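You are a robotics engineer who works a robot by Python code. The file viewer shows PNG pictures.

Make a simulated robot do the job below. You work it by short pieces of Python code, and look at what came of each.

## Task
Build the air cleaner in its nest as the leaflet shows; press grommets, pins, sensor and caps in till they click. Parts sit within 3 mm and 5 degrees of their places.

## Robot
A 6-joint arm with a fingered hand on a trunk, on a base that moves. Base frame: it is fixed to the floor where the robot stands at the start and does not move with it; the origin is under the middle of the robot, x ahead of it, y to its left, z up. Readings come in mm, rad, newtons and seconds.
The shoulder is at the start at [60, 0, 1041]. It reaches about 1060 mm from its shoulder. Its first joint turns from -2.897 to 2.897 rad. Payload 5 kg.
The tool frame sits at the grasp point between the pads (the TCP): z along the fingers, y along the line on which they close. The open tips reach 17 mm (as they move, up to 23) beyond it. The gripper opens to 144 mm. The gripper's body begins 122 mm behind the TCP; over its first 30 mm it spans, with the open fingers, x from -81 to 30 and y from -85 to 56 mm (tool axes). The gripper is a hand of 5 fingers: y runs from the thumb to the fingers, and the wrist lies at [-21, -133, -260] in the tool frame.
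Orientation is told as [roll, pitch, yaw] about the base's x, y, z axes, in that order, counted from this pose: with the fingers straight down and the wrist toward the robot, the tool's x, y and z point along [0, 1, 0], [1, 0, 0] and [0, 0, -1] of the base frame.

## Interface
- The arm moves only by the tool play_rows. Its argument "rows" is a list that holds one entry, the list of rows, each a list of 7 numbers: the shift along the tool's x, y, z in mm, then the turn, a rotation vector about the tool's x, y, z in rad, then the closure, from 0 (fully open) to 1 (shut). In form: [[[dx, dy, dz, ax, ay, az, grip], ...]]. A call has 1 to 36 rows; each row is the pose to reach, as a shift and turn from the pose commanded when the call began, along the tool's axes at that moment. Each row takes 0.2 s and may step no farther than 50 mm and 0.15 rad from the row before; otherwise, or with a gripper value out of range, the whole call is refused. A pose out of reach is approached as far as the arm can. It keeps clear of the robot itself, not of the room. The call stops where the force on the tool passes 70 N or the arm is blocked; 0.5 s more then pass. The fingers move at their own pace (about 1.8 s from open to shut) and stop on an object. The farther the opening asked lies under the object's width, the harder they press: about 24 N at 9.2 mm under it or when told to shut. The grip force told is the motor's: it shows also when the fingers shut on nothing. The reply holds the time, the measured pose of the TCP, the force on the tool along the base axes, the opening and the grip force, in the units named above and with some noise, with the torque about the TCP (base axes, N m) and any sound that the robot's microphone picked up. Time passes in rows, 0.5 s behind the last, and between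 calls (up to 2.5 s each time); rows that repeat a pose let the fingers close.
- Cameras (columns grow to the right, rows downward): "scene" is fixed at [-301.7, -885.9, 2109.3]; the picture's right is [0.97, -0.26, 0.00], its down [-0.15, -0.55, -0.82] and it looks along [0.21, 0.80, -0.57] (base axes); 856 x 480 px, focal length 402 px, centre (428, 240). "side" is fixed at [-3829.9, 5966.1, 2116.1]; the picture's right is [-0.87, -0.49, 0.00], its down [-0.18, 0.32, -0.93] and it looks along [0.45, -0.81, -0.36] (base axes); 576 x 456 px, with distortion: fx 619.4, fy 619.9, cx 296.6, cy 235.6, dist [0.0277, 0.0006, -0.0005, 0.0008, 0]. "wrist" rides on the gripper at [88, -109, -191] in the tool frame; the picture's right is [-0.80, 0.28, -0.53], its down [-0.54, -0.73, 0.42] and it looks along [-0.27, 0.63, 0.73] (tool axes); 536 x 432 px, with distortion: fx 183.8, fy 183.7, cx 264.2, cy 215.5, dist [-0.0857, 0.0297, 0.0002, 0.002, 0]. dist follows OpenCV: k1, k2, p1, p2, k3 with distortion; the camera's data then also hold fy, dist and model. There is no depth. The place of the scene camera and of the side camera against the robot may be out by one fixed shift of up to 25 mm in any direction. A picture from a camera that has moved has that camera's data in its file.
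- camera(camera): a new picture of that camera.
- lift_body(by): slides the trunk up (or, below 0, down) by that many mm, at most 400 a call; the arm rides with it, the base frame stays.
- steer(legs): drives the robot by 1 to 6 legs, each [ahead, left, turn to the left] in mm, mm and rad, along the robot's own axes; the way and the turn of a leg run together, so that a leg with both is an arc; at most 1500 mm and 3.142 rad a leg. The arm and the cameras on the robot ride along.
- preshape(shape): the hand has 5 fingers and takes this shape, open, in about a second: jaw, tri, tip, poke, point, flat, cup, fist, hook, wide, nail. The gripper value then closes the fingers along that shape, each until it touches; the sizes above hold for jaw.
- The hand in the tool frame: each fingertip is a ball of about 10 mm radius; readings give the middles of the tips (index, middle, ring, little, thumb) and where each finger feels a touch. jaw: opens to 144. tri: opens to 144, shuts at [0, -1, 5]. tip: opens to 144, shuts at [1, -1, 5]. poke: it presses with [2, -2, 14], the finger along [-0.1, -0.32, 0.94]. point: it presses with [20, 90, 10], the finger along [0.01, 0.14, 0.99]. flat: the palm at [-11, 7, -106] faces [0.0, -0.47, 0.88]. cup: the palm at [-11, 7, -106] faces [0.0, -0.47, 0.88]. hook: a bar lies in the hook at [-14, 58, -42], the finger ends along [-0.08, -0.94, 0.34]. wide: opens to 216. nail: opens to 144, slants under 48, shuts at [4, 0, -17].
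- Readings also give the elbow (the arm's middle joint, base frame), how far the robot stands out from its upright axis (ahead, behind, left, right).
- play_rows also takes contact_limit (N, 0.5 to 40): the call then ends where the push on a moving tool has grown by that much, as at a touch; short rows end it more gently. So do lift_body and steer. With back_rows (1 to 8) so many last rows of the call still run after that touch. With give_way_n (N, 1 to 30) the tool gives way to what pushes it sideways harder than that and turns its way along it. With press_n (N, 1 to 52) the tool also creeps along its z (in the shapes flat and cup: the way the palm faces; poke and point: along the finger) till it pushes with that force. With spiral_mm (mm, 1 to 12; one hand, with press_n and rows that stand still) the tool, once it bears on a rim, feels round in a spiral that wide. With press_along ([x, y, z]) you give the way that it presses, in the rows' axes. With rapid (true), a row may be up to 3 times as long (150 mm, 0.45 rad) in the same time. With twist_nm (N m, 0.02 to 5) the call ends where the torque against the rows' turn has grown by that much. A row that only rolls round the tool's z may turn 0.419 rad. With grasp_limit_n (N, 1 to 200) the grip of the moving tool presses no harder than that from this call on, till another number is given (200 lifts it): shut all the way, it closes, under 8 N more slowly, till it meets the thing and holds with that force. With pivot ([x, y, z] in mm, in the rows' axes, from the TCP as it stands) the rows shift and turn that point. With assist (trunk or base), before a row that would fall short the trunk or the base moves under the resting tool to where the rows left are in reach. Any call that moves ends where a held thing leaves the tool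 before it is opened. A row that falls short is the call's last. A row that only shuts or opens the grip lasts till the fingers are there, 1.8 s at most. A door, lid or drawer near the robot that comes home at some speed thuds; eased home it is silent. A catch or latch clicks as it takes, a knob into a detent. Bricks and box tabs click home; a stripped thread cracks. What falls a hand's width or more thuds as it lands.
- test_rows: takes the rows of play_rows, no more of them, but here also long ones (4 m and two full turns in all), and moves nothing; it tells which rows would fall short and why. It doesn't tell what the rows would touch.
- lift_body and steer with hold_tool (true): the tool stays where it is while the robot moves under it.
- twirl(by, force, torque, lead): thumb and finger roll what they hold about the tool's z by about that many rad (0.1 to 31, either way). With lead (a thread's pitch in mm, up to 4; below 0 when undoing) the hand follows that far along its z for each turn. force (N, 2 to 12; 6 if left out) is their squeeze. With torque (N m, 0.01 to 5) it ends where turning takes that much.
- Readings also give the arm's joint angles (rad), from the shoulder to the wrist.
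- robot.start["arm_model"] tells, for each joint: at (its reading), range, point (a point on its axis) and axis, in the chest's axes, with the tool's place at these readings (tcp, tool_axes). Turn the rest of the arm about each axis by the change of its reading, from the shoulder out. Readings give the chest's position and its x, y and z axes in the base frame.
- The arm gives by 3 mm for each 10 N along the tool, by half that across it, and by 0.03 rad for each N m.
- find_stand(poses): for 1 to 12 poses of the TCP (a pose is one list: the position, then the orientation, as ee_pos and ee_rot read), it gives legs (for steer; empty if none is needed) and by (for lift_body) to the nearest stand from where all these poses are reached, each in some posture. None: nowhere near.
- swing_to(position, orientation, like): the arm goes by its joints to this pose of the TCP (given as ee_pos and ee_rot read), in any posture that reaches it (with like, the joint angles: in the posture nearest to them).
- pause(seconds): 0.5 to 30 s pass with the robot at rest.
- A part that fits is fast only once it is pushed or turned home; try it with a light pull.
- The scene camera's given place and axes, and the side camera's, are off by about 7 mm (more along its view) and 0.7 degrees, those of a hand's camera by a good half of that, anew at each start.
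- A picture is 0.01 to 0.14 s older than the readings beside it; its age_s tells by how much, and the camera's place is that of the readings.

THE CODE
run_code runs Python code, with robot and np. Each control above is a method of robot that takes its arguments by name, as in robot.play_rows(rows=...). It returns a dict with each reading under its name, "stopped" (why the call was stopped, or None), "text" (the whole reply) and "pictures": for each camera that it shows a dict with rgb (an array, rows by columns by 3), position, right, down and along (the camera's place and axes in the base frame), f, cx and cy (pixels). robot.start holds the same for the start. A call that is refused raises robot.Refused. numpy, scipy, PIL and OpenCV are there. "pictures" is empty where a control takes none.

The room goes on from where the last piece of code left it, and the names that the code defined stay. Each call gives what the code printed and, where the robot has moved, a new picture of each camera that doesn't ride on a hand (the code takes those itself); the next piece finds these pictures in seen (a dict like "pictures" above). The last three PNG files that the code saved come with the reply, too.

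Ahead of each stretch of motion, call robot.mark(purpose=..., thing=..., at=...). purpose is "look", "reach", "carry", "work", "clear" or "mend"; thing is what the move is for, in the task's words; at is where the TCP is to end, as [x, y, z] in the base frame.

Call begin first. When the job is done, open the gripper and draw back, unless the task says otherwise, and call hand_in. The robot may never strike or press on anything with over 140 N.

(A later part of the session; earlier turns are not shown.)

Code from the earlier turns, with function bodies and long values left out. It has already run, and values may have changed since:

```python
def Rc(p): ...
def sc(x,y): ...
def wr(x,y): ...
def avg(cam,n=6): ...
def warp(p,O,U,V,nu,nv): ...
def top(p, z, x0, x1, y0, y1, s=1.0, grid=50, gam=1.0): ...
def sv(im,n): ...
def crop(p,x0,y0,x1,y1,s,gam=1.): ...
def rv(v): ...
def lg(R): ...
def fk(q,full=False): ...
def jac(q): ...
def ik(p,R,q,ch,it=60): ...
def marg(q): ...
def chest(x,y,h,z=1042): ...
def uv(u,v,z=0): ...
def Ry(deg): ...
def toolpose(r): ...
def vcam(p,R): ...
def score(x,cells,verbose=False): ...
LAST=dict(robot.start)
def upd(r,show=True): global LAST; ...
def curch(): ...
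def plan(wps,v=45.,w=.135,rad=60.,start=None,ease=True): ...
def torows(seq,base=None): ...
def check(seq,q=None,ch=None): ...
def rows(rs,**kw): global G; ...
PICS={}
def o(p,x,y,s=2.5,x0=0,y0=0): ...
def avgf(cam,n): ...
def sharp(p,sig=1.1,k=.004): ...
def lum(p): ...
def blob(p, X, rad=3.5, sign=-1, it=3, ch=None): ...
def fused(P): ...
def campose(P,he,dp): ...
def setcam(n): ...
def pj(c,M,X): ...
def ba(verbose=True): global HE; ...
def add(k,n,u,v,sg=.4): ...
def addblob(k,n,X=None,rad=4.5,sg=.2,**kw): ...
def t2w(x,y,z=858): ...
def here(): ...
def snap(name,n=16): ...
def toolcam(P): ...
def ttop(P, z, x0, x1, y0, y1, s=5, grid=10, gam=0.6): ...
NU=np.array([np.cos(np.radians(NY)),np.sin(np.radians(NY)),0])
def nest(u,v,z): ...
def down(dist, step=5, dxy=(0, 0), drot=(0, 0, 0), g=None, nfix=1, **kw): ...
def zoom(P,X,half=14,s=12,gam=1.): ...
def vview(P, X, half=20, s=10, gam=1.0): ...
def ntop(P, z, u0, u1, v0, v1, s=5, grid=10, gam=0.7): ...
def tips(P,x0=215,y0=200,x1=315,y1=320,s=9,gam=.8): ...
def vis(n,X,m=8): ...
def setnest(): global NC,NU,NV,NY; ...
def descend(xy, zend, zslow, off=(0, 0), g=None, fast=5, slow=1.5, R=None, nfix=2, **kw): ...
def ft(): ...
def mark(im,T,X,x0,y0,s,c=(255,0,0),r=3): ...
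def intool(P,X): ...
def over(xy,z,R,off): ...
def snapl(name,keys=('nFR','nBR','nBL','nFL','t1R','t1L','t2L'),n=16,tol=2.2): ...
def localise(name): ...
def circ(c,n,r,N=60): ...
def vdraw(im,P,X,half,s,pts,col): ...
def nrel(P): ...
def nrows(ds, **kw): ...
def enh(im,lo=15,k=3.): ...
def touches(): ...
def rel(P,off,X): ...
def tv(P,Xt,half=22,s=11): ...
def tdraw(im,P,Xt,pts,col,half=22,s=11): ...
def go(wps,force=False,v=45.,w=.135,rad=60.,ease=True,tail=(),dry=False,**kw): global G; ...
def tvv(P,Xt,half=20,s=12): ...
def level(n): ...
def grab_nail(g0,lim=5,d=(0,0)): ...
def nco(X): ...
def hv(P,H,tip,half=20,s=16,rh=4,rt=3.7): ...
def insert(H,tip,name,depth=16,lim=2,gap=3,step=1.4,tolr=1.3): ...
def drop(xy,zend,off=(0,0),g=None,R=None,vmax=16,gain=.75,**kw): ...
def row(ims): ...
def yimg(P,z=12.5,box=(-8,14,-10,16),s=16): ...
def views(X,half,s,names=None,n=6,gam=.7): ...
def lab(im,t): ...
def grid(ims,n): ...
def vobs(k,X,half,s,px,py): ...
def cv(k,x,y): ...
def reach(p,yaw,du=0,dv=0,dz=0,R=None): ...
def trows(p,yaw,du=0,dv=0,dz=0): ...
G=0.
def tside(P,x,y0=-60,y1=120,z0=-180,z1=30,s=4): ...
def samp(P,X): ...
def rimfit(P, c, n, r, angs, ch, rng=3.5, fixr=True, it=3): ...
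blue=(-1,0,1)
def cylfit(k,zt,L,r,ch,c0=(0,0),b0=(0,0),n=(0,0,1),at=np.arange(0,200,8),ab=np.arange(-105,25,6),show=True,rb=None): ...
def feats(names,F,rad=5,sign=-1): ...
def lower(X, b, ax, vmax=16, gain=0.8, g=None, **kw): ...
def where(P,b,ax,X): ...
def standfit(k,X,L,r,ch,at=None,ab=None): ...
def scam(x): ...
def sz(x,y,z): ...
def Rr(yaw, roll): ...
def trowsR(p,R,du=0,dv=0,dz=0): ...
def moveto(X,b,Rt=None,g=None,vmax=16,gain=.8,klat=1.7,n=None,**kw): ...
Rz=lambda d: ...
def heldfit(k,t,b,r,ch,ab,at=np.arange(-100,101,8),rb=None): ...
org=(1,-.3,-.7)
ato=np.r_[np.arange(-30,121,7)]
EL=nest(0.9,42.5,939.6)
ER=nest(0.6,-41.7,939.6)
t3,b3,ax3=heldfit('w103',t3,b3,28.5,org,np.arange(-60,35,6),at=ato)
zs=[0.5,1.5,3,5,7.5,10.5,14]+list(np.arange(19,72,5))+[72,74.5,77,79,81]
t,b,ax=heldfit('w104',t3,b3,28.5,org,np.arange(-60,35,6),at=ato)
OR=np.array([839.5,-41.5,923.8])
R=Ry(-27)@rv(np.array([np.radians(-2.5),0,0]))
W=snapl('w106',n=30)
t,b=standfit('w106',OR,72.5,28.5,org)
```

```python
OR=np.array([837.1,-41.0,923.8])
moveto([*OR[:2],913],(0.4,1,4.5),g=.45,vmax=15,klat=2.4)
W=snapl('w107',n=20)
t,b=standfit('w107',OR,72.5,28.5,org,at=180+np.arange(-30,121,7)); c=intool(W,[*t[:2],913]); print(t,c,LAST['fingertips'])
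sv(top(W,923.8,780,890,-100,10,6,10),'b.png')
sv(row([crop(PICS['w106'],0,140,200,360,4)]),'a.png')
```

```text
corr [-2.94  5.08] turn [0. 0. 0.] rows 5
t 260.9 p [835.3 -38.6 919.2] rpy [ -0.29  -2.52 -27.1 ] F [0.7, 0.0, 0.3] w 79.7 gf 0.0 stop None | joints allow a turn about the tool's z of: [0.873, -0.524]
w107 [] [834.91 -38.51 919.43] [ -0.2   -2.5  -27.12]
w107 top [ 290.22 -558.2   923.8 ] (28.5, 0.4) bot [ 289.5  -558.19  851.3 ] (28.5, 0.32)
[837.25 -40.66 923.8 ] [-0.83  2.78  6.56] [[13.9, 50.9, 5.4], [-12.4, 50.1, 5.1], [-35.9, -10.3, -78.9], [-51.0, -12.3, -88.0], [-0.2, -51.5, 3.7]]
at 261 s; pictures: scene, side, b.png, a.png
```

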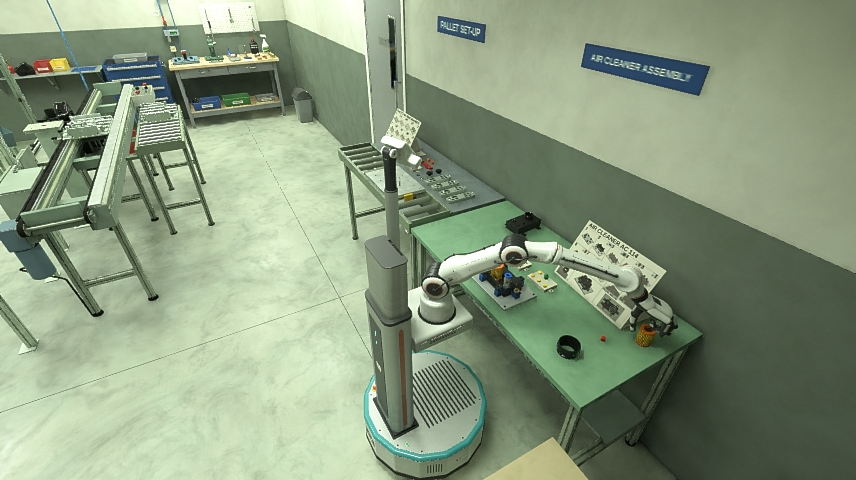

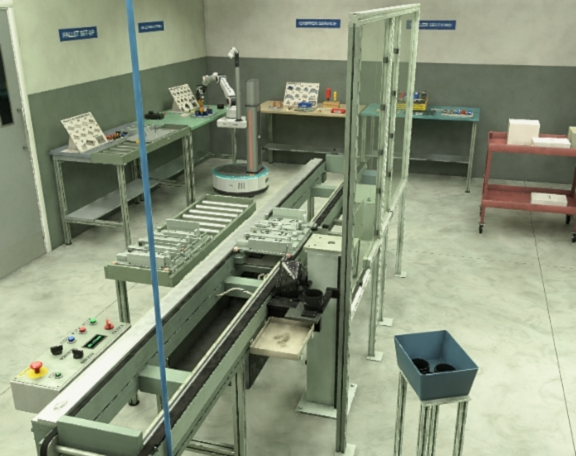

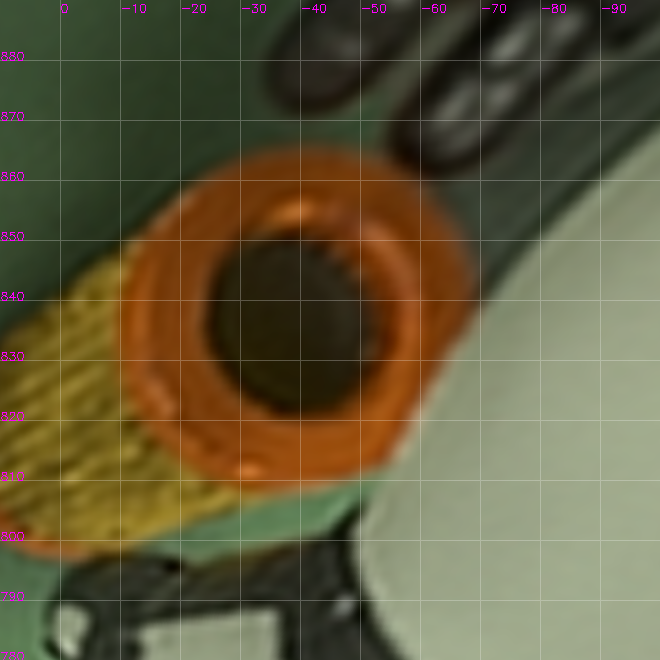

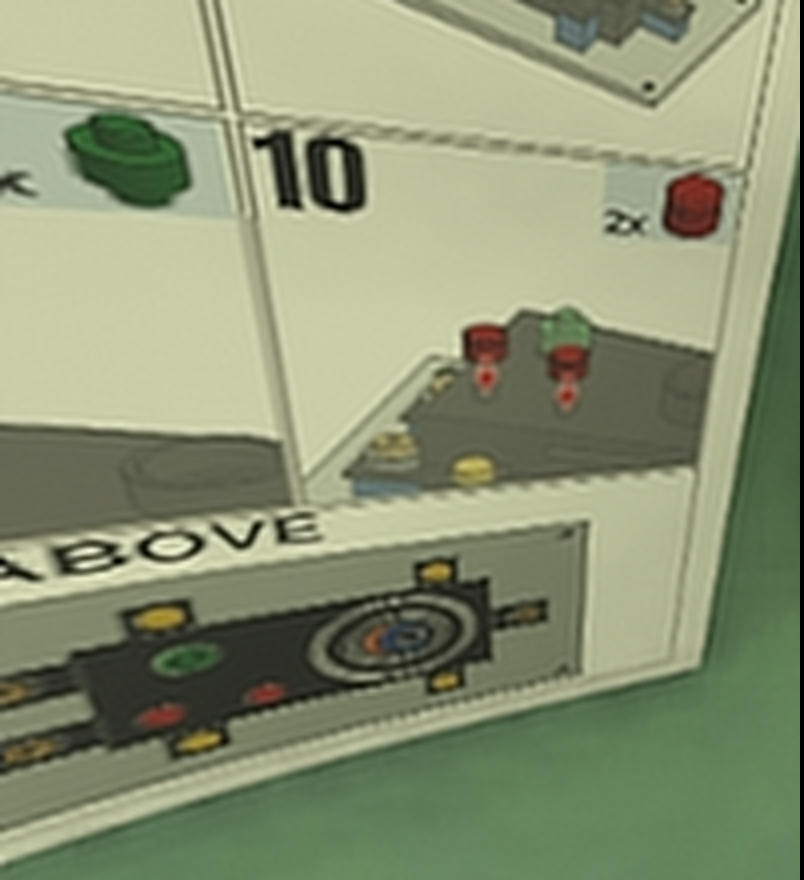

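```python
r=rows([[-.9,1.2,1.2,0,0,0,.5],[-.9,1.2,1.5,0,0,0,.56],[-.9,1.2,1.5,0,0,0,.6],[-.9,1.2,1.5,0,0,0,1.]],grasp_limit_n=14)
print(LAST['fingertips'])
W=snapl('w108',n=20)
t3=intool(W,OR); b3=intool(W,OR-[0,0,72.6])
t3,b3,ax3=heldfit('w108',t3,b3,28.5,org,np.arange(-60,35,6),at=ato)
tc=touches(); assert tc[0] and tc[1] and tc[4]
robot.mark(purpose="carry", thing="orange filter (right)", at=[float(ER[0]),float(ER[1]),933])
p,R=here(); Re=Rz(-21)@level(R@ax3)@R
pe=ER+[0,0,26]-Re@b3
go([(p+[0,0,45]-5*NU,R,1),(nest(170,-470,1020),Rz(-4)@R,1),(nest(25,-110,1040),Re,1),(pe,Re,1)],v=45,rad=50)
W=snapl('w109',n=50)
t3,b3,ax3=heldfit('w109',t3,b3,28.5,org,np.arange(-60,35,6),at=ato); where(W,b3,ax3,ER)
standfit('w109',ER,72.3,15.7,blue)
sv(W['rgb'],'b.png'); sv(ntop(W,965,-70,60,-110,20,7,10),'a.png')
```

```text
t 263.3 p [835.9 -38.7 917.3] rpy [ -0.23  -2.46 -27.04] F [0.0, 0.0, 0.0] w 48.5 gf 14.2 stop None | mean force: [-0.22, 0.06, -0.01] / touch: [[9.3, 29.0, 5.0], [-8.7, 28.0, 5.2], -, -, [1.4, -25.4, 4.8]] / joints allow a turn about the tool's z of: [0.873, -0.524]
[[13.6, 36.2, 6.4], [-11.4, 35.6, 5.2], [-34.6, -8.9, -86.1], [-50.3, -10.4, -93.7], [-0.5, -33.0, 3.6]]
w108 [] [836.19 -39.44 917.7 ] [ -0.16  -2.48 -27.05]
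w108 top [ 291.72 -559.06  923.8 ] 0.43 bot [ 290.32 -559.19  851.2 ] 0.25 tool [-0.32  3.46 -5.96] [-1.12 -0.67 66.53]
rows 17 maxerr 0.0001 minsv 0.23 minmarg 0.23 maxdq 0.19 qend [-0.3  -0.51  0.    2.34 -1.16  1.48  1.18]
t 267.2 p [ 435.3  399.7 1031.5] rpy [  0.57  -3.38 -48.07] F [0.0, -0.5, -0.5] w 48.0 gf 13.6 stop None | touch: [[10.5, 28.8, 6.1], [-8.4, 27.4, 5.8], -, -, [1.4, -24.2, 4.0]] / joints allow a turn about the tool's z of: [2.967, -0.175]
w109 ['nBR', 'nBL', 'nFL', 't1R', 't1L', 't2L'] [ 435.79  400.89 1031.49] [  0.63  -3.29 -48.  ]
w109 top [  -0.83  -40.47 1037.62] 0.53 bot [  1.04 -40.97 965.02] 0.29 tool [ 0.1   3.19 -5.96] [ 0.7   0.36 66.61]
off [ 0.44  0.73 25.42] lean [ 1.48 -0.39]
w109 top [  0.55 -40.46 939.6 ] (15.7, 1.04) bot [  1.58 -40.3  867.3 ] (15.7, 0.38)
at 267 s; pictures: scene, side, b.png, a.png
```

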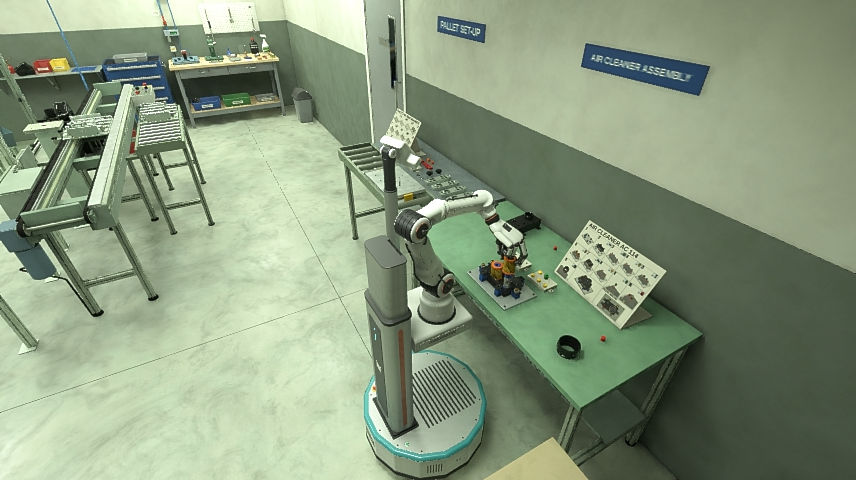

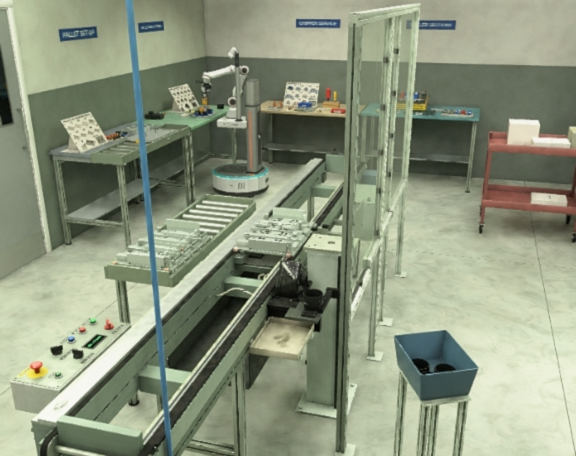

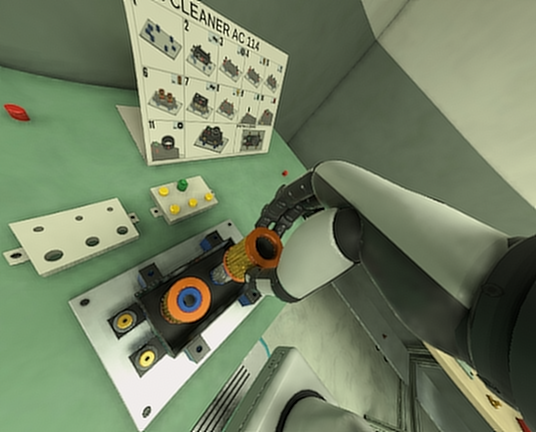

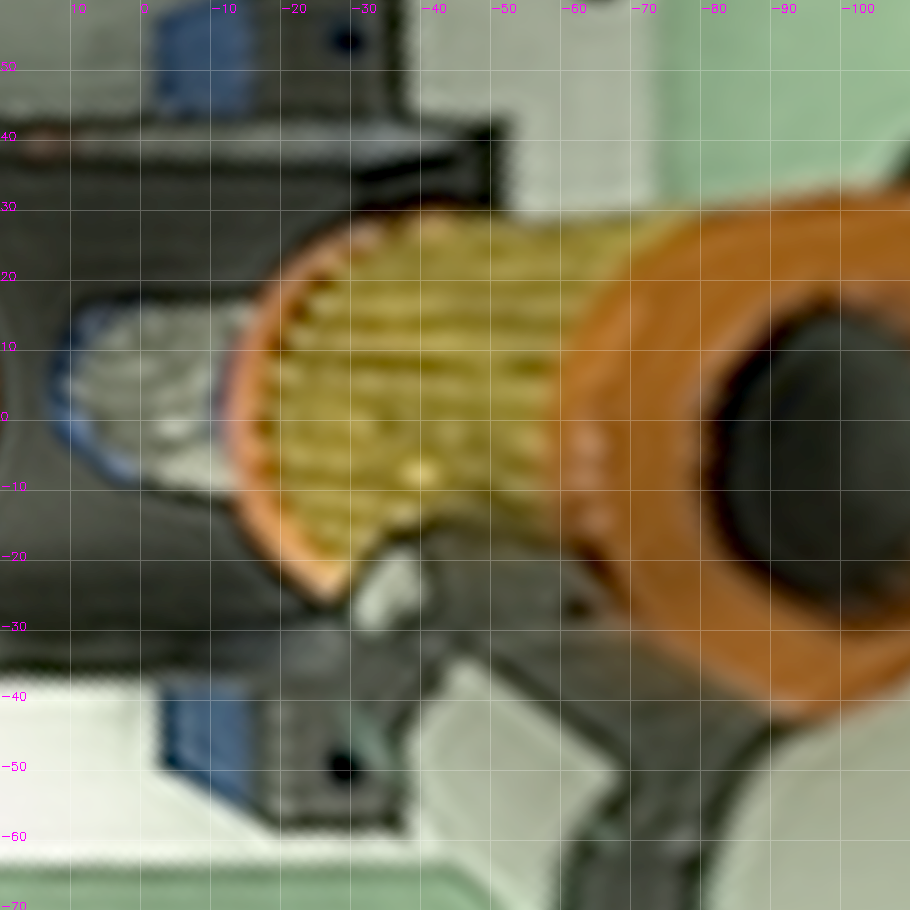

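```python
ER=nest(0.9,-41.4,939.6)
r=lower(ER+[0,0,5],b3,ax3,vmax=12)
W=snapl('w110',n=40)
t3,b3,ax3=heldfit('w110',t3,b3,28.5,org,np.arange(-60,35,6),at=ato); e=where(W,b3,ax3,ER)
if np.abs(e[:2]).max()<2:
    D=e[2]+72.2
    zs=[0.5,1.5,3,5,7.5,10.5,14]+list(np.arange(19,D-4,5)); zs+=list(zs[-1]+2.2*np.arange(1,7))
    r=nrows([(-.7*e[0]*min(1,(i+1)/2),-.7*e[1]*min(1,(i+1)/2),-z,G) for i,z in enumerate(zs)],contact_limit=4)
    W=snapl('w111',n=40)
    t,b,ax=heldfit('w111',t3,b3,28.5,org,np.arange(-60,35,6),at=ato); e=where(W,b,ax,ER)
sv(ntop(W,940,-60,60,-100,90,6,10),'a.png')
```

```text
corr [-0.03 -0.36] turn [ 1.06 -1.1  -0.05] rows 3
t 268.8 p [ 438.7  401.8 1011.7] rpy [ -0.63  -2.18 -48.07] F [-0.9, -0.5, -1.3] w 48.0 gf 13.7 stop None | touch: [[9.2, 28.8, 4.8], [-9.0, 28.3, 4.9], -, -, [0.7, -25.1, 3.9]] / joints allow a turn about the tool's z of: [2.967, -0.175]
w110 ['nBR', 'nBL', 'nFL', 't1R', 't2L'] [ 438.42  400.8  1011.59] [ -0.62  -2.26 -48.04]
w110 top [   1.39  -41.22 1017.67] 0.57 bot [  0.99 -40.91 945.04] 0.25 tool [-0.34  2.99 -5.97] [ 0.24 -0.34 66.58]
off [0.09 0.49 5.44] lean [-0.32  0.25]
t 274.1 p [438.9 399.4 933.9] rpy [ -0.63  -2.23 -47.96] F [0.1, -0.1, 0.2] w 48.0 gf 13.9 stop stopped in row 24: the force on the tool changed by as much as was asked; the commanded pose now lies on the row's line, as far along as the tool got | touch: [[8.6, 28.8, 5.2], [-8.6, 27.5, 4.7], -, -, [1.6, -24.5, 4.0]] / joints allow a turn about the tool's z of: [2.793, -0.175] / stopped in row 24: the force on the tool changed by as much as was asked; the commanded pose now lies on the row's line, as far along as the tool got
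w111 ['nBR', 'nBL', 't1R', 't2L'] [438.87 400.72 934.68] [ -0.6   -2.23 -48.05]
w111 top [  2.3  -43.   940.63] 0.68 bot [ -2.61 -32.93 868.47] 0.87 tool [-0.69  4.62 -5.77] [ 0.65 -9.37 65.9 ]
off [ -3.51   8.47 -71.13] lean [-3.85  7.91]
at 274 s; pictures: scene, side, a.png
```

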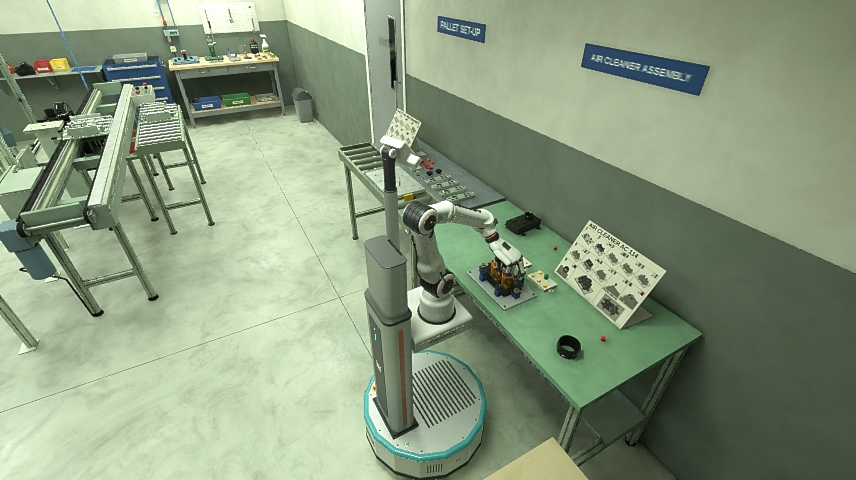

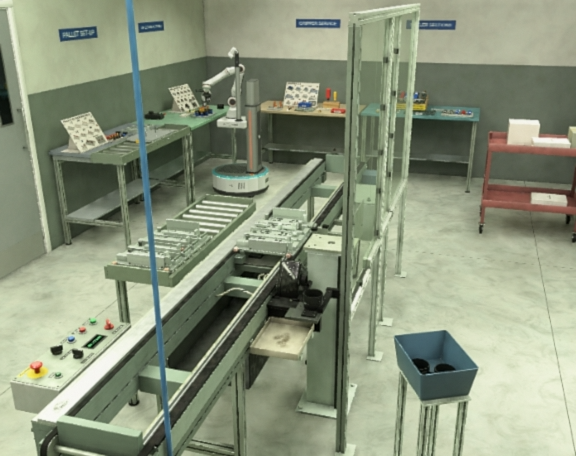

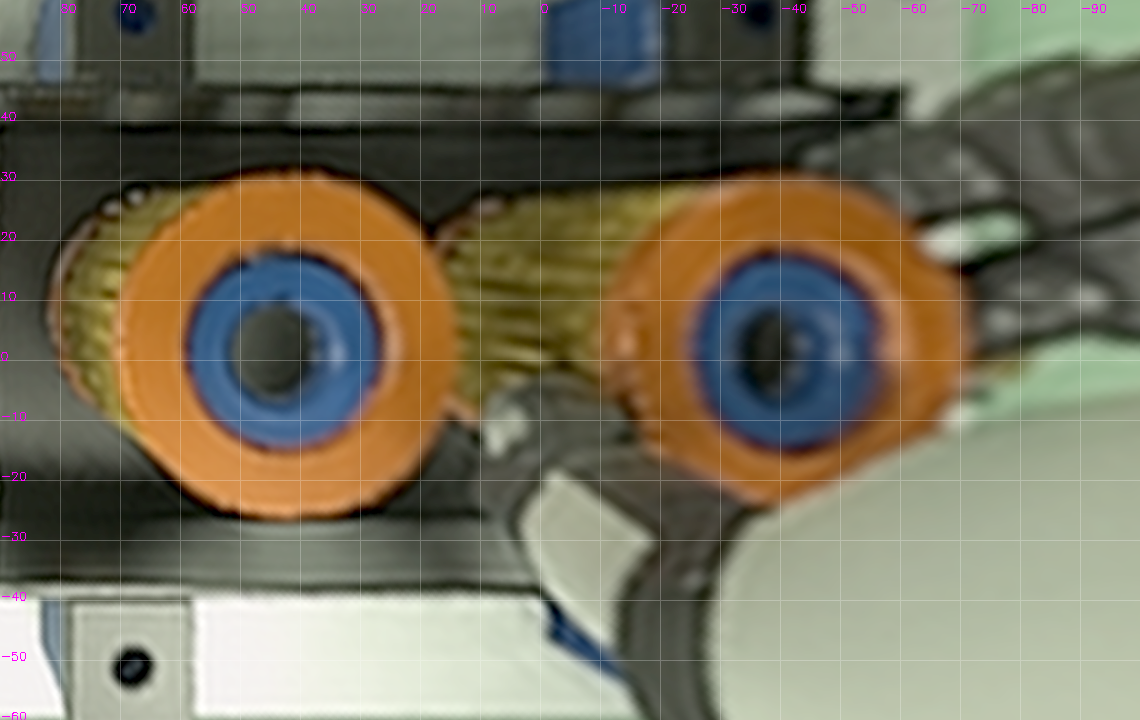

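```python
robot.mark(purpose="clear", thing="orange filter (right)", at=[439,400,995])
r=nrows([(0,0,0.2,.6),(0,0,0.4,.54),(0,0,2,.52),(0,0,14,.52),(0,0,36,.5),(0,0,60,.42)])
W=snapl('w112',n=30)
standfit('w112',[*EL[:2],940],72.5,28.5,org,ab=np.arange(30,70,5)); standfit('w112',[*ER[:2],940],72.5,28.5,org,ab=np.arange(30,70,5))
sv(ntop(W,940,-60,60,-100,90,6,10),'a.png')
CC=np.array([762.3,868.8,900.5])
for du,dv,dz in ((0,230,0),(-15,260,0)):
    print('stand',du,dv,dz)
    for nm,p,R in (('cover',[762,869,888],Ry(108)),('cover up',[762,869,960],Ry(108)),('place',nest(1,1,1010),Ry(13)),('place',nest(1,1,940),Ry(13)),('pinNL',nest(-63,61,925),Ry(103)),('pinNR',nest(-63,-60,925),Ry(103)),('pinFL',nest(64,61,925),Ry(-77)),('pinNL',nest(-63,61,925),Ry(-77)),('pinNR',nest(-63,-60,925),Ry(-77)),('tray',[613,354,880],Ry(103)),('tray',[613,354,880],Ry(-77)),('capL',[828,625,860],Ry(5)),('capR',[686,12,860],Ry(-40)),('capRup',[686,12,910],Ry(-40)),('nip',nest(-27,69,975),Ry(-40)),('ring',[495,5,885],Ry(-45))):
        q,e,s,m=reach(p,0,du,dv,dz,R); print('  ',nm,np.round(q,2),'e %.3f s %.2f m %.2f'%(e,s,m),trowsR(p,R,du,dv,dz)[:60])
```

```text
t 277.1 p [438.  400.8 994.7] rpy [ -0.52  -2.29 -47.96] F [0.0, -0.6, -0.2] w 82.7 gf 0.1 stop None | joints allow a turn about the tool's z of: [2.967, -0.175]
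w112 ['nBR', 'nBL', 't1R', 't2L'] [437.13 401.49 994.68] [ -0.49  -2.28 -48.01]
w112 top [  1.92  41.67 940.  ] (28.5, 0.52) bot [  1.61  41.53 867.5 ] (28.5, 0.1)
w112 top [  1.32 -42.02 940.  ] (28.5, 0.48) bot [  0.13 -43.21 867.5 ] (28.5, 0.44)
stand 0 230 0
   cover [ 0.04  1.46  0.   -0.09 -0.1   2.17 -2.28] e 0.126 s 0.00 m -0.13 would fall short: row 1 (row 1: the arm is stretched; short 
   cover up [ 0.04  1.24  0.    0.18 -0.08  2.14 -2.26] e 0.199 s 0.09 m 0.14 would fall short: row 1 (row 1: the arm is stretched; short 
   place [ 0.87 -0.31  0.    2.22  0.36  1.01 -1.45] e 0.000 s 0.32 m 0.34 would fall short: row 1 (row 1: the arm would meet the robot
   place [ 0.87 -0.23  0.    2.34  0.54  0.84 -1.57] e 0.000 s 0.29 m 0.23 would fall short: row 1 (row 1: the arm would meet the robot
   pinNL [ 0.79  0.07  0.    2.07 -0.11  1.8  -3.05] e 0.000 s 0.44 m -0.05 would fall short: row 1 (row 1: the arm would meet the robot
   pinNR [ 0.96  0.31  0.    1.77 -0.28  1.96 -3.24] e 0.000 s 0.38 m -0.24 would fall short: row 1 (row 1: the arm would meet the robot
   pinFL [ 0.1  -0.02  0.    2.18 -1.1   1.26  1.54] e 0.000 s 0.43 m 0.39 every row is in reach fingertips at the last pose, as now be
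   pinNL [ 0.14 -0.4   0.    2.52 -1.1   1.26  1.49] e 0.000 s 0.38 m 0.05 every row is in reach fingertips at the last pose, as now be
   pinNR [ 0.54 -0.27  0.    2.42 -1.05  0.95  1.31] e 0.000 s 0.32 m 0.15 every row is in reach fingertips at the last pose, as now be
   tray [ 0.76  0.95  0.    0.85 -0.32  2.23 -3.11] e 0.000 s 0.18 m -0.11 would fall short: row 1 (row 1: joint 6 at its end (1 is at 
   tray [ 0.44  0.39  0.    1.76 -1.08  1.01  1.39] e 0.000 s 0.34 m 0.80 every row is in reach fingertips at the last pose, as now be
   capL [ 0.23  0.75  0.    1.24 -0.06  0.58 -0.28] e 0.000 s 0.25 m 1.21 every row is in reach fingertips at the last pose, as now be
   capR [ 1.    1.02  0.    0.78 -0.16  0.81 -0.29] e 0.000 s 0.19 m 0.74 every row is in reach fingertips at the last pose, as now be
   capRup [ 1.    1.    0.    0.7  -0.2   0.93 -0.32] e 0.000 s 0.16 m 0.66 every row is in reach fingertips at the last pose, as now be
   nip [ 0.3  -0.59  0.    2.51 -0.79  0.88  0.74] e 0.000 s 0.24 m 0.06 would fall short: row 1 (row 1: the arm would meet the robot
   ring [ 1.2   0.57  0.    1.48  0.1   0.54 -0.48] e 0.000 s 0.23 m 1.09 every row is in reach fingertips at the last pose, as now be
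stand -15 260 0
   cover [ 0.07  1.3   0.    0.23 -0.03  2.04 -2.31] e 0.204 s 0.10 m 0.19 would fall short: row 1 (row 1: the arm is stretched; short 
   cover up [ 0.08  1.22  0.    0.21 -0.06  2.1  -2.3 ] e 0.221 s 0.11 m 0.17 would fall short: row 1 (row 1: the arm is stretched; short 
   place [ 0.89 -0.21  0.    2.14  0.37  1.02 -1.48] e 0.000 s 0.34 m 0.42 would fall short: row 1 (row 1: the arm would meet the robot
   place [ 0.89 -0.13  0.    2.25  0.54  0.85 -1.6 ] e 0.000 s 0.30 m 0.31 would fall short: row 1 (row 1: the arm would meet the robot
   pinNL [ 0.81  0.15  0.    1.97 -0.14  1.83 -3.08] e 0.000 s 0.42 m -0.08 would fall short: row 1 (row 1: the arm would meet the robot
   pinNR [ 0.97  0.39  0.    1.65 -0.31  2.02 -3.26] e 0.000 s 0.36 m -0.26 would fall short: row 1 (row 1: the arm would meet the robot
   pinFL [ 0.17  0.03  0.    2.12 -1.1   1.21  1.51] e 0.000 s 0.41 m 0.44 every row is in reach fingertips at the last pose, as now be
   pinNL [ 0.24 -0.34  0.    2.47 -1.09  1.18  1.46] e 0.000 s 0.38 m 0.10 every row is in reach fingertips at the last pose, as now be
   pinNR [ 0.6  -0.19  0.    2.34 -1.04  0.9   1.29] e 0.000 s 0.32 m 0.22 every row is in reach fingertips at the last pose, as now be
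   tray [ 0.77  1.14  0.    0.51 -0.49  2.49 -3.23] e 0.000 s 0.08 m -0.23 would fall short: row 1 (row 1: joint 6 at its end (1 is at 
   tray [ 0.48  0.46  0.    1.67 -1.06  1.01  1.33] e 0.000 s 0.33 m 0.90 every row is in reach fingertips at the last pose, as now be
   capL [ 0.27  0.82  0.    1.13 -0.04  0.64 -0.36] e 0.000 s 0.27 m 1.09 every row is in reach fingertips at the last pose, as now be
   capR [ 1.    1.43  0.    0.04 -0.29  1.21 -0.4 ] e 0.006 s 0.01 m 0.00 would fall short: row 1 (row 1: the arm is stretched; short 
   capRup [ 1.    1.26  0.    0.23 -0.28  1.18 -0.39] e 0.052 s 0.10 m 0.20 would fall short: row 1 (row 1: the arm is stretched; short 
   nip [ 0.39 -0.5   0.    2.46 -0.73  0.8   0.67] e 0.000 s 0.23 m 0.11 every row is in reach fingertips at the last pose, as now be
   ring [ 1.2   0.67  0.    1.32  0.05  0.6  -0.47] e 0.000 s 0.25 m 1.24 every row is in reach fingertips at the last pose, as now be
at 277 s; pictures: scene, side, a.png
```

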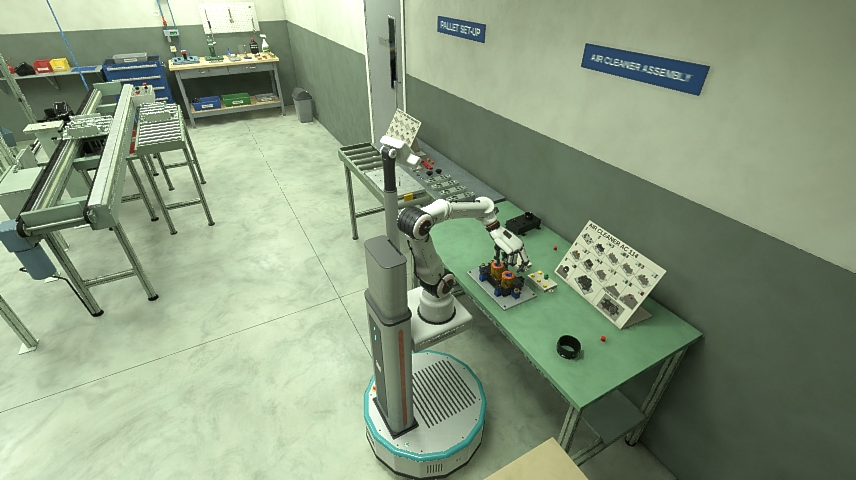

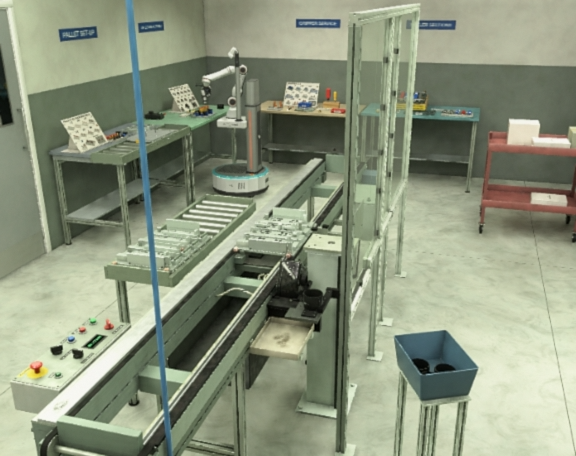

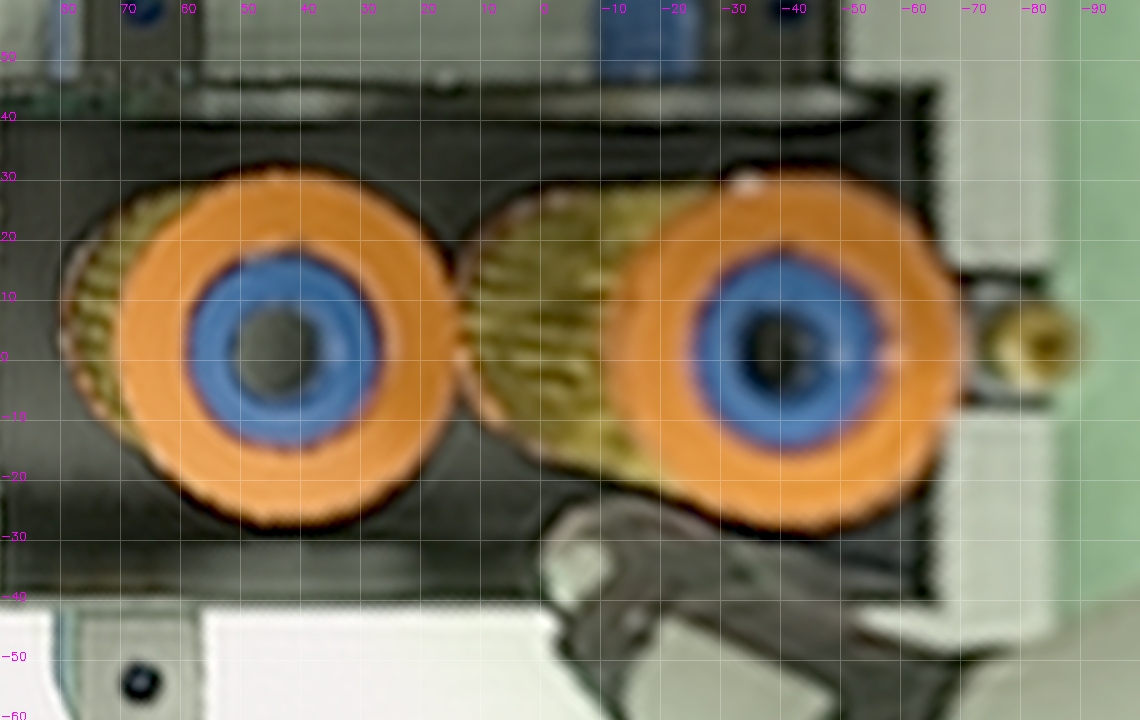

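```python
for roll in (-20,-25,-30):
    for p in ([762,869,886],[762,869,940]):
        q,e,s,m=reach(p,0,0,0,0,Rr(108,roll)); print(roll,p,np.round(q,2),'e %.3f s %.2f m %.2f'%(e,s,m),trowsR(p,Rr(108,roll))[:60])
for du,dv,dz in ((-90,0,0),(-100,-30,0),(-120,0,0)):
    print('stand',du,dv,dz)
    for nm,p,R in (('place',nest(1,1,1010),Rr(13,-25)),('place',nest(1,1,940),Rr(13,-25)),('pinNL',nest(-63,61,925),Ry(103)),('pinNR',nest(-63,-60,925),Ry(103)),('pinFL',nest(64,61,925),Ry(-77)),('pinNL',nest(-63,61,925),Ry(-77)),('pinNR',nest(-63,-60,925),Ry(-77)),('tray',[613,354,880],Ry(103)),('tray',[613,354,880],Ry(-77)),('capL',[828,625,860],Ry(5)),('capLup',[828,625,900],Ry(5)),('capR',[686,12,860],Ry(-40)),('nip',nest(-27,69,975),Ry(-40)),('ring',[495,5,885],Ry(-45))):
        q,e,s,m=reach(p,0,du,dv,dz,R); print('  ',nm,np.round(q,2),'e %.3f s %.2f m %.2f'%(e,s,m),trowsR(p,R,du,dv,dz)[:60])
```

```text
-20 [762, 869, 886] [-0.26  1.1   0.    0.6   0.31  1.26 -2.05] e 0.000 s 0.13 m 0.57 every row is in reach fingertips at the last pose, as now be
-20 [762, 869, 940] [-0.26  1.12  0.    0.43  0.21  1.41 -2.01] e 0.000 s 0.08 m 0.40 every row is in reach fingertips at the last pose, as now be
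-25 [762, 869, 886] [-0.27  0.98  0.    0.83  0.43  1.07 -2.13] e 0.000 s 0.20 m 0.80 every row is in reach fingertips at the last pose, as now be
-25 [762, 869, 940] [-0.27  0.95  0.    0.74  0.34  1.18 -2.08] e 0.000 s 0.17 m 0.71 every row is in reach fingertips at the last pose, as now be
-30 [762, 869, 886] [-0.28  0.9   0.    0.99 -2.1  -0.92  1.4 ] e 0.000 s 0.22 m 0.76 every row is in reach fingertips at the last pose, as now be
-30 [762, 869, 940] [-0.28  0.86  0.    0.93  0.46  1.01 -2.16] e 0.000 s 0.22 m 0.85 every row is in reach fingertips at the last pose, as now be
stand -90 0 0
   place [-0.28 -0.31  0.    2.27 -1.03  0.9   0.38] e 0.000 s 0.30 m 0.30 every row is in reach fingertips at the last pose, as now be
   place [-0.28 -0.23  0.    2.38 -1.17  0.76  0.65] e 0.000 s 0.26 m 0.19 every row is in reach fingertips at the last pose, as now be
   pinNL [ 0.19  0.    0.    2.15  0.27  1.43 -2.48] e 0.000 s 0.45 m 0.42 would fall short: row 1 (row 1: the arm would meet the robot
   pinNR [ 0.46  0.1   0.    2.03  0.1   1.62 -2.73] e 0.000 s 0.44 m 0.27 would fall short: row 1 (row 1: the arm would meet the robot
   pinFL [-0.37  0.31  0.    1.77 -1.1   1.65  1.67] e 0.000 s 0.38 m 0.80 every row is in reach fingertips at the last pose, as now be
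   pinNL [-0.49  0.01  0.    2.14 -1.06  1.65  1.81] e 0.000 s 0.44 m 0.43 every row is in reach fingertips at the last pose, as now be
   pinNR [-0.19 -0.11  0.    2.26 -1.09  1.45  1.68] e 0.000 s 0.46 m 0.30 every row is in reach fingertips at the last pose, as now be
   tray [ 0.41  0.77  0.    1.16  0.03  1.81 -2.66] e 0.000 s 0.28 m 0.34 every row is in reach fingertips at the last pose, as now be
   tray [-0.    0.51  0.    1.59 -1.11  1.38  1.54] e 0.000 s 0.35 m 0.97 every row is in reach fingertips at the last pose, as now be
   capL [-0.11  1.09  0.    0.66 -0.47  0.91  0.14] e 0.000 s 0.15 m 0.63 every row is in reach fingertips at the last pose, as now be
   capLup [-0.11  1.07  0.    0.59 -0.48  1.01  0.08] e 0.000 s 0.13 m 0.55 every row is in reach fingertips at the last pose, as now be
   capR [ 0.67  0.65  0.    1.42 -0.51  0.55  0.42] e 0.000 s 0.22 m 1.15 every row is in reach fingertips at the last pose, as now be
   nip [-0.46 -0.19  0.    2.21 -1.09  1.32  1.36] e 0.000 s 0.44 m 0.35 every row is in reach fingertips at the last pose, as now be
   ring [ 0.83  0.2   0.    2.02 -0.51  0.36  0.47] e 0.000 s 0.14 m 0.55 every row is in reach fingertips at the last pose, as now be
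stand -100 -30 0
   place [-0.35 -0.26  0.    2.22 -1.07  0.96  0.44] e 0.000 s 0.32 m 0.34 every row is in reach fingertips at the last pose, as now be
   place [-0.35 -0.17  0.    2.33 -1.19  0.81  0.7 ] e 0.000 s 0.29 m 0.24 every row is in reach fingertips at the last pose, as now be
   pinNL [ 0.12  0.02  0.    2.13  0.31  1.38 -2.4 ] e 0.000 s 0.45 m 0.44 would fall short: row 1 (row 1: the arm would meet the robot
   pinNR [ 0.39  0.09  0.    2.04  0.15  1.58 -2.66] e 0.000 s 0.44 m 0.34 would fall short: row 1 (row 1: the arm would meet the robot
   pinFL [-0.41  0.36  0.    1.69 -1.11  1.71  1.67] e 0.000 s 0.36 m 0.87 every row is in reach fingertips at the last pose, as now be
   pinNL [-0.54  0.07  0.    2.07 -1.06  1.68  1.82] e 0.000 s 0.43 m 0.50 every row is in reach fingertips at the last pose, as now be
   pinNR [-0.26 -0.06  0.    2.22 -1.09  1.5   1.71] e 0.000 s 0.45 m 0.35 every row is in reach fingertips at the last pose, as now be
   tray [ 0.36  0.77  0.    1.17  0.06  1.77 -2.61] e 0.000 s 0.28 m 0.39 every row is in reach fingertips at the last pose, as now be
   tray [-0.05  0.54  0.    1.55 -1.11  1.43  1.54] e 0.000 s 0.34 m 1.02 every row is in reach fingertips at the last pose, as now be
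   capL [-0.14  1.2   0.    0.45 -0.51  1.03  0.12] e 0.000 s 0.09 m 0.42 every row is in reach fingertips at the last pose, as now be
   capLup [-0.14  1.28  0.    0.21 -0.55  1.22  0.01] e 0.001 s 0.00 m 0.17 every row is in reach fingertips at the last pose, as now be
   capR [ 0.62  0.62  0.    1.46 -0.58  0.55  0.52] e 0.000 s 0.22 m 1.10 every row is in reach fingertips at the last pose, as now be
   nip [-0.52 -0.12  0.    2.15 -1.1   1.36  1.39] e 0.000 s 0.44 m 0.42 every row is in reach fingertips at the last pose, as now be
   ring [ 0.76  0.17  0.    2.06 -0.62  0.37  0.63] e 0.000 s 0.14 m 0.51 every row is in reach fingertips at the last pose, as now be
stand -120 0 0
   place [-0.25 -0.23  0.    2.2  -1.03  0.87  0.38] e 0.000 s 0.30 m 0.37 every row is in reach fingertips at the last pose, as now be
   place [-0.25 -0.14  0.    2.3  -1.16  0.73  0.65] e 0.000 s 0.26 m 0.26 every row is in reach fingertips at the last pose, as now be
   pinNL [ 0.18  0.08  0.    2.06  0.27  1.44 -2.46] e 0.000 s 0.44 m 0.51 would fall short: row 1 (row 1: the arm would meet the robot
   pinNR [ 0.44  0.17  0.    1.95  0.11  1.63 -2.71] e 0.000 s 0.43 m 0.30 would fall short: row 1 (row 1: the arm would meet the robot
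   pinFL [-0.35  0.38  0.    1.67 -1.11  1.67  1.63] e 0.000 s 0.36 m 0.90 every row is in reach fingertips at the last pose, as now be
   pinNL [-0.45  0.08  0.    2.06 -1.07  1.64  1.78] e 0.000 s 0.43 m 0.51 every row is in reach fingertips at the last pose, as now be
   pinNR [-0.18 -0.03  0.    2.18 -1.1   1.45  1.67] e 0.000 s 0.44 m 0.39 every row is in reach fingertips at the last pose, as now be
   tray [ 0.39  0.87  0.    0.99 -0.    1.88 -2.64] e 0.000 s 0.24 m 0.36 every row is in reach fingertips at the last pose, as now be
   tray [-0.    0.59  0.    1.47 -1.11  1.42  1.49] e 0.000 s 0.32 m 1.10 every row is in reach fingertips at the last pose, as now be
   capL [-0.1   1.37  0.    0.15 -0.5   1.18 -0.01] e 0.049 s 0.09 m 0.12 would fall short: row 1 (row 1: the arm is stretched; short 
   capLup [-0.1   1.35  0.    0.09 -0.52  1.27 -0.06] e 0.060 s 0.06 m 0.05 would fall short: row 1 (row 1: the arm is stretched; short 
   capR [ 0.64  0.72  0.    1.3  -0.53  0.61  0.41] e 0.000 s 0.24 m 1.26 every row is in reach fingertips at the last pose, as now be
   nip [-0.43 -0.11  0.    2.14 -1.09  1.29  1.35] e 0.000 s 0.43 m 0.43 every row is in reach fingertips at the last pose, as now be
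   ring [ 0.78  0.26  0.    1.95 -0.56  0.39  0.54] e 0.000 s 0.16 m 0.62 every row is in reach fingertips at the last pose, as now be
at 277 s; pictures: scene, side
```

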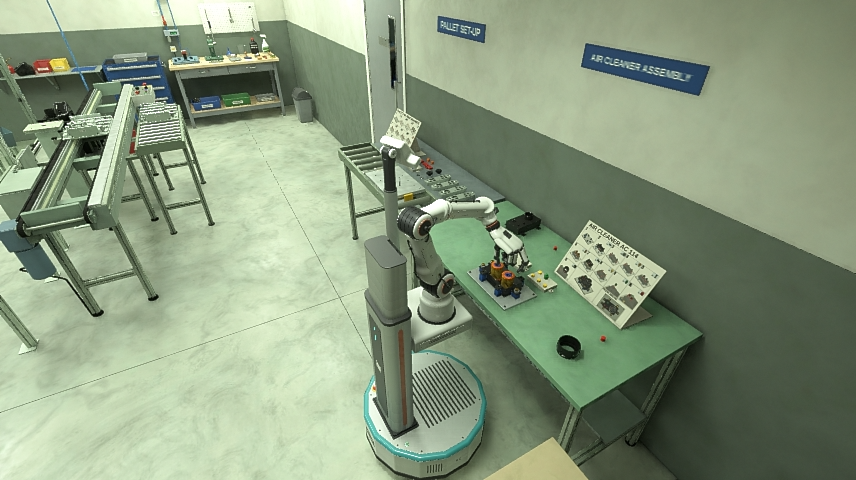

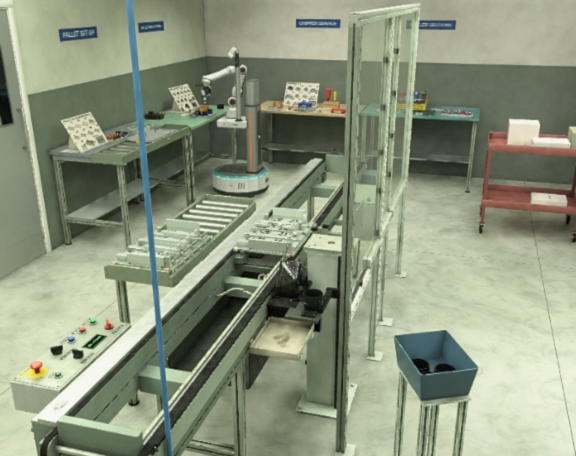

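```python
robot.mark(purpose="reach", thing="cover", at=[762,869,892])
Rc_=Rr(108.1,-21)
pe=np.r_[CC[:2],945]
wps=[(nest(130,75,1015),Ry(0),.35),(nest(270,205,1000),Rr(55,-6),.2),(nest(385,320,975),Rr(100,-19),.1),(pe,Rc_,.1)]
go(wps,v=48,w=.14,dry=True)
go(wps,v=48,w=.14)
W=snapl('w113',n=50)
print(LAST['fingertips'])
sv(W['rgb'],'a.png'); sv(top(W,900.5,640,900,760,980,4.5,20,.5),'b.png')
```

```text
rows 22 maxerr 0.0001 minsv 0.10 minmarg 0.19 maxdq 0.24 qend [-0.27  1.08  0.    0.49  0.23  1.37 -2.02]
rows 22 maxerr 0.0001 minsv 0.10 minmarg 0.19 maxdq 0.24 qend [-0.27  1.08  0.    0.49  0.23  1.37 -2.02]
t 282.6 p [764.7 866.9 942.1] rpy [-20.86  -0.06 108.17] F [0.7, -0.1, 0.0] w 130.4 gf 0.0 stop None | joints allow a turn about the tool's z of: [0.873, 0.0]
w113 [] [764.76 867.59 943.03] [-20.89   0.03 108.13]
[[12.4, 75.4, 5.8], [-12.1, 73.9, 4.8], [-34.5, -10.4, -77.6], [-52.2, -12.6, -88.1], [0.0, -76.5, 4.3]]
at 283 s; pictures: scene, side, a.png, b.png
```

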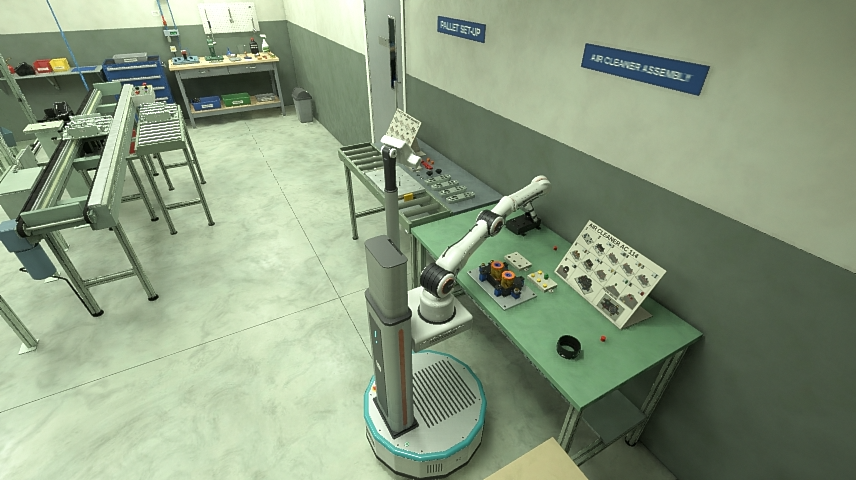

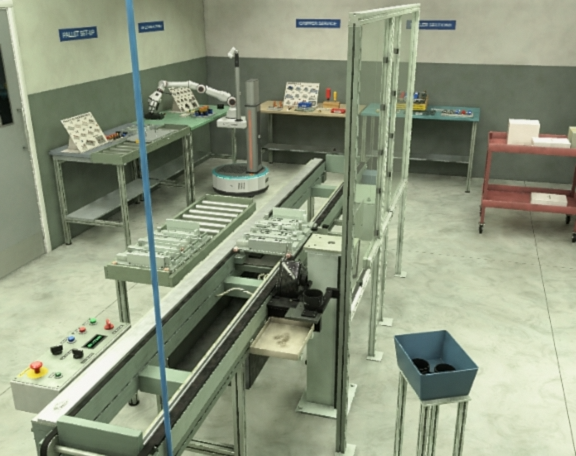

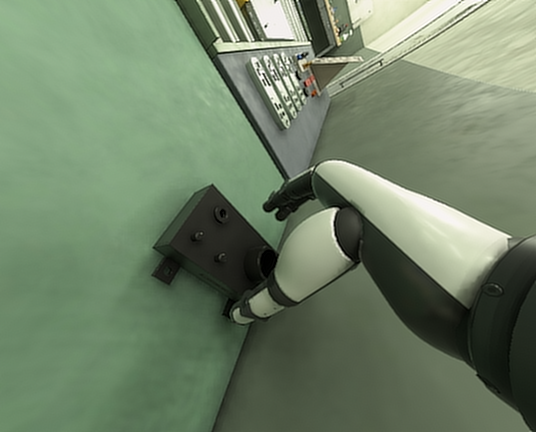

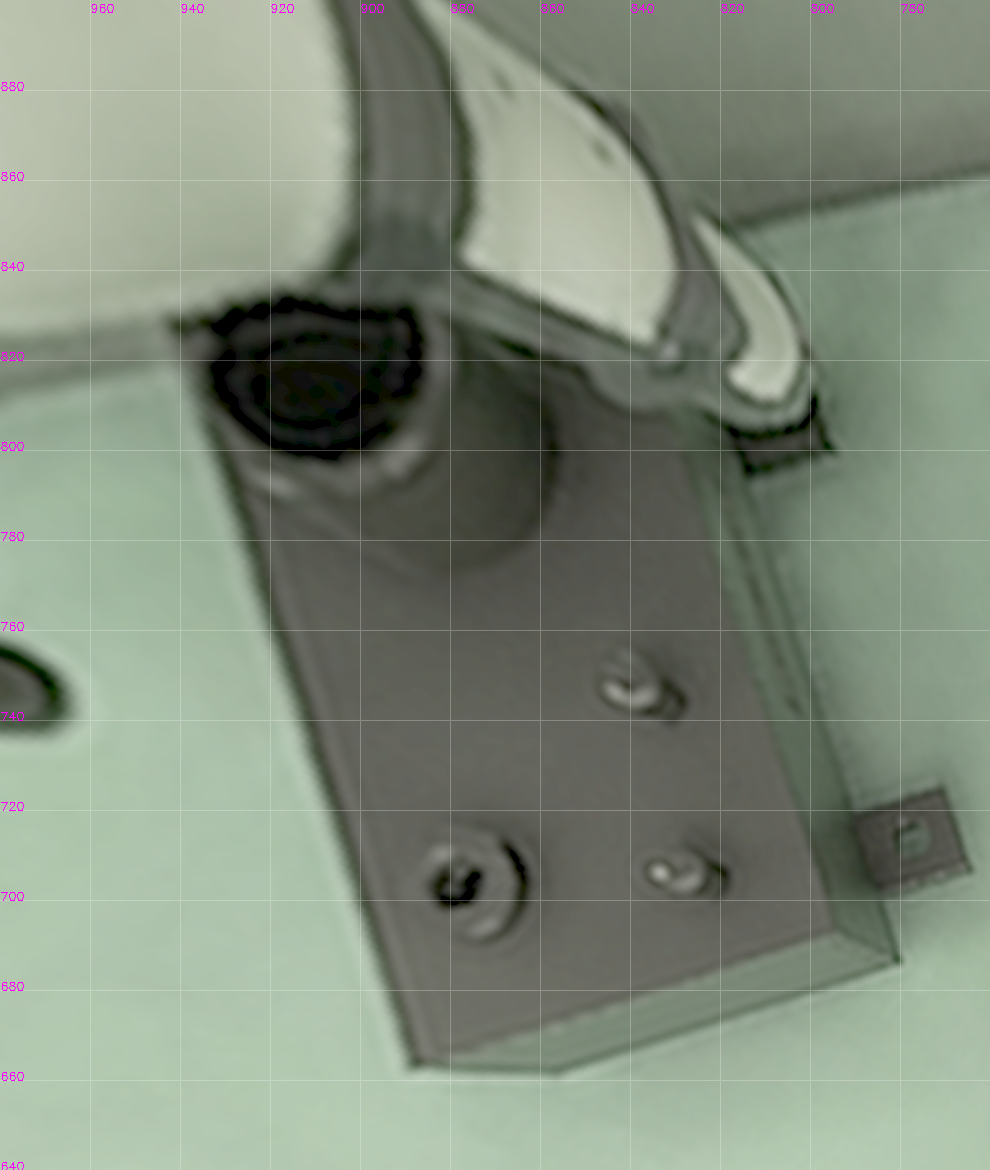

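```python
CC=np.array([760.5,868.5,900.5]); cd=np.array([np.cos(np.radians(18)),np.sin(np.radians(18)),0])
moveto([*(CC+3*cd)[:2],888.5],(0.2,-0.5,4.8),Rr(108.0,-21),g=.14,vmax=16)
W=snapl('w114',n=50)
print(LAST['fingertips'],intool(W,[*CC[:2],888.5]))
sv(top(W,900.5,640,900,760,980,4.5,20,.5),'b.png'); sv(row([vview(PICS['w91'],[790,850,890],110,3.6,.5),vview(W,[750,850,885],110,3.6,.5)]),'a.png')
```

```text
corr [-2.5   1.53] turn [ 0.01 -0.11  0.13] rows 5
t 284.1 p [761.3 868.4 893.9] rpy [-20.86  -0.06 108.17] F [-0.4, 0.0, -1.0] w 124.4 gf 0.0 stop None | joints allow a turn about the tool's z of: [0.873, 0.0]
w114 [] [760.83 869.48 894.12] [-20.83   0.05 108.21]
[[12.1, 72.5, 6.5], [-12.4, 71.8, 5.4], [-35.1, -10.5, -78.4], [-52.2, -12.6, -88.1], [0.3, -71.9, 4.4]] [ 2.58 -0.83  5.03]
at 284 s; pictures: scene, side, b.png, a.png
```

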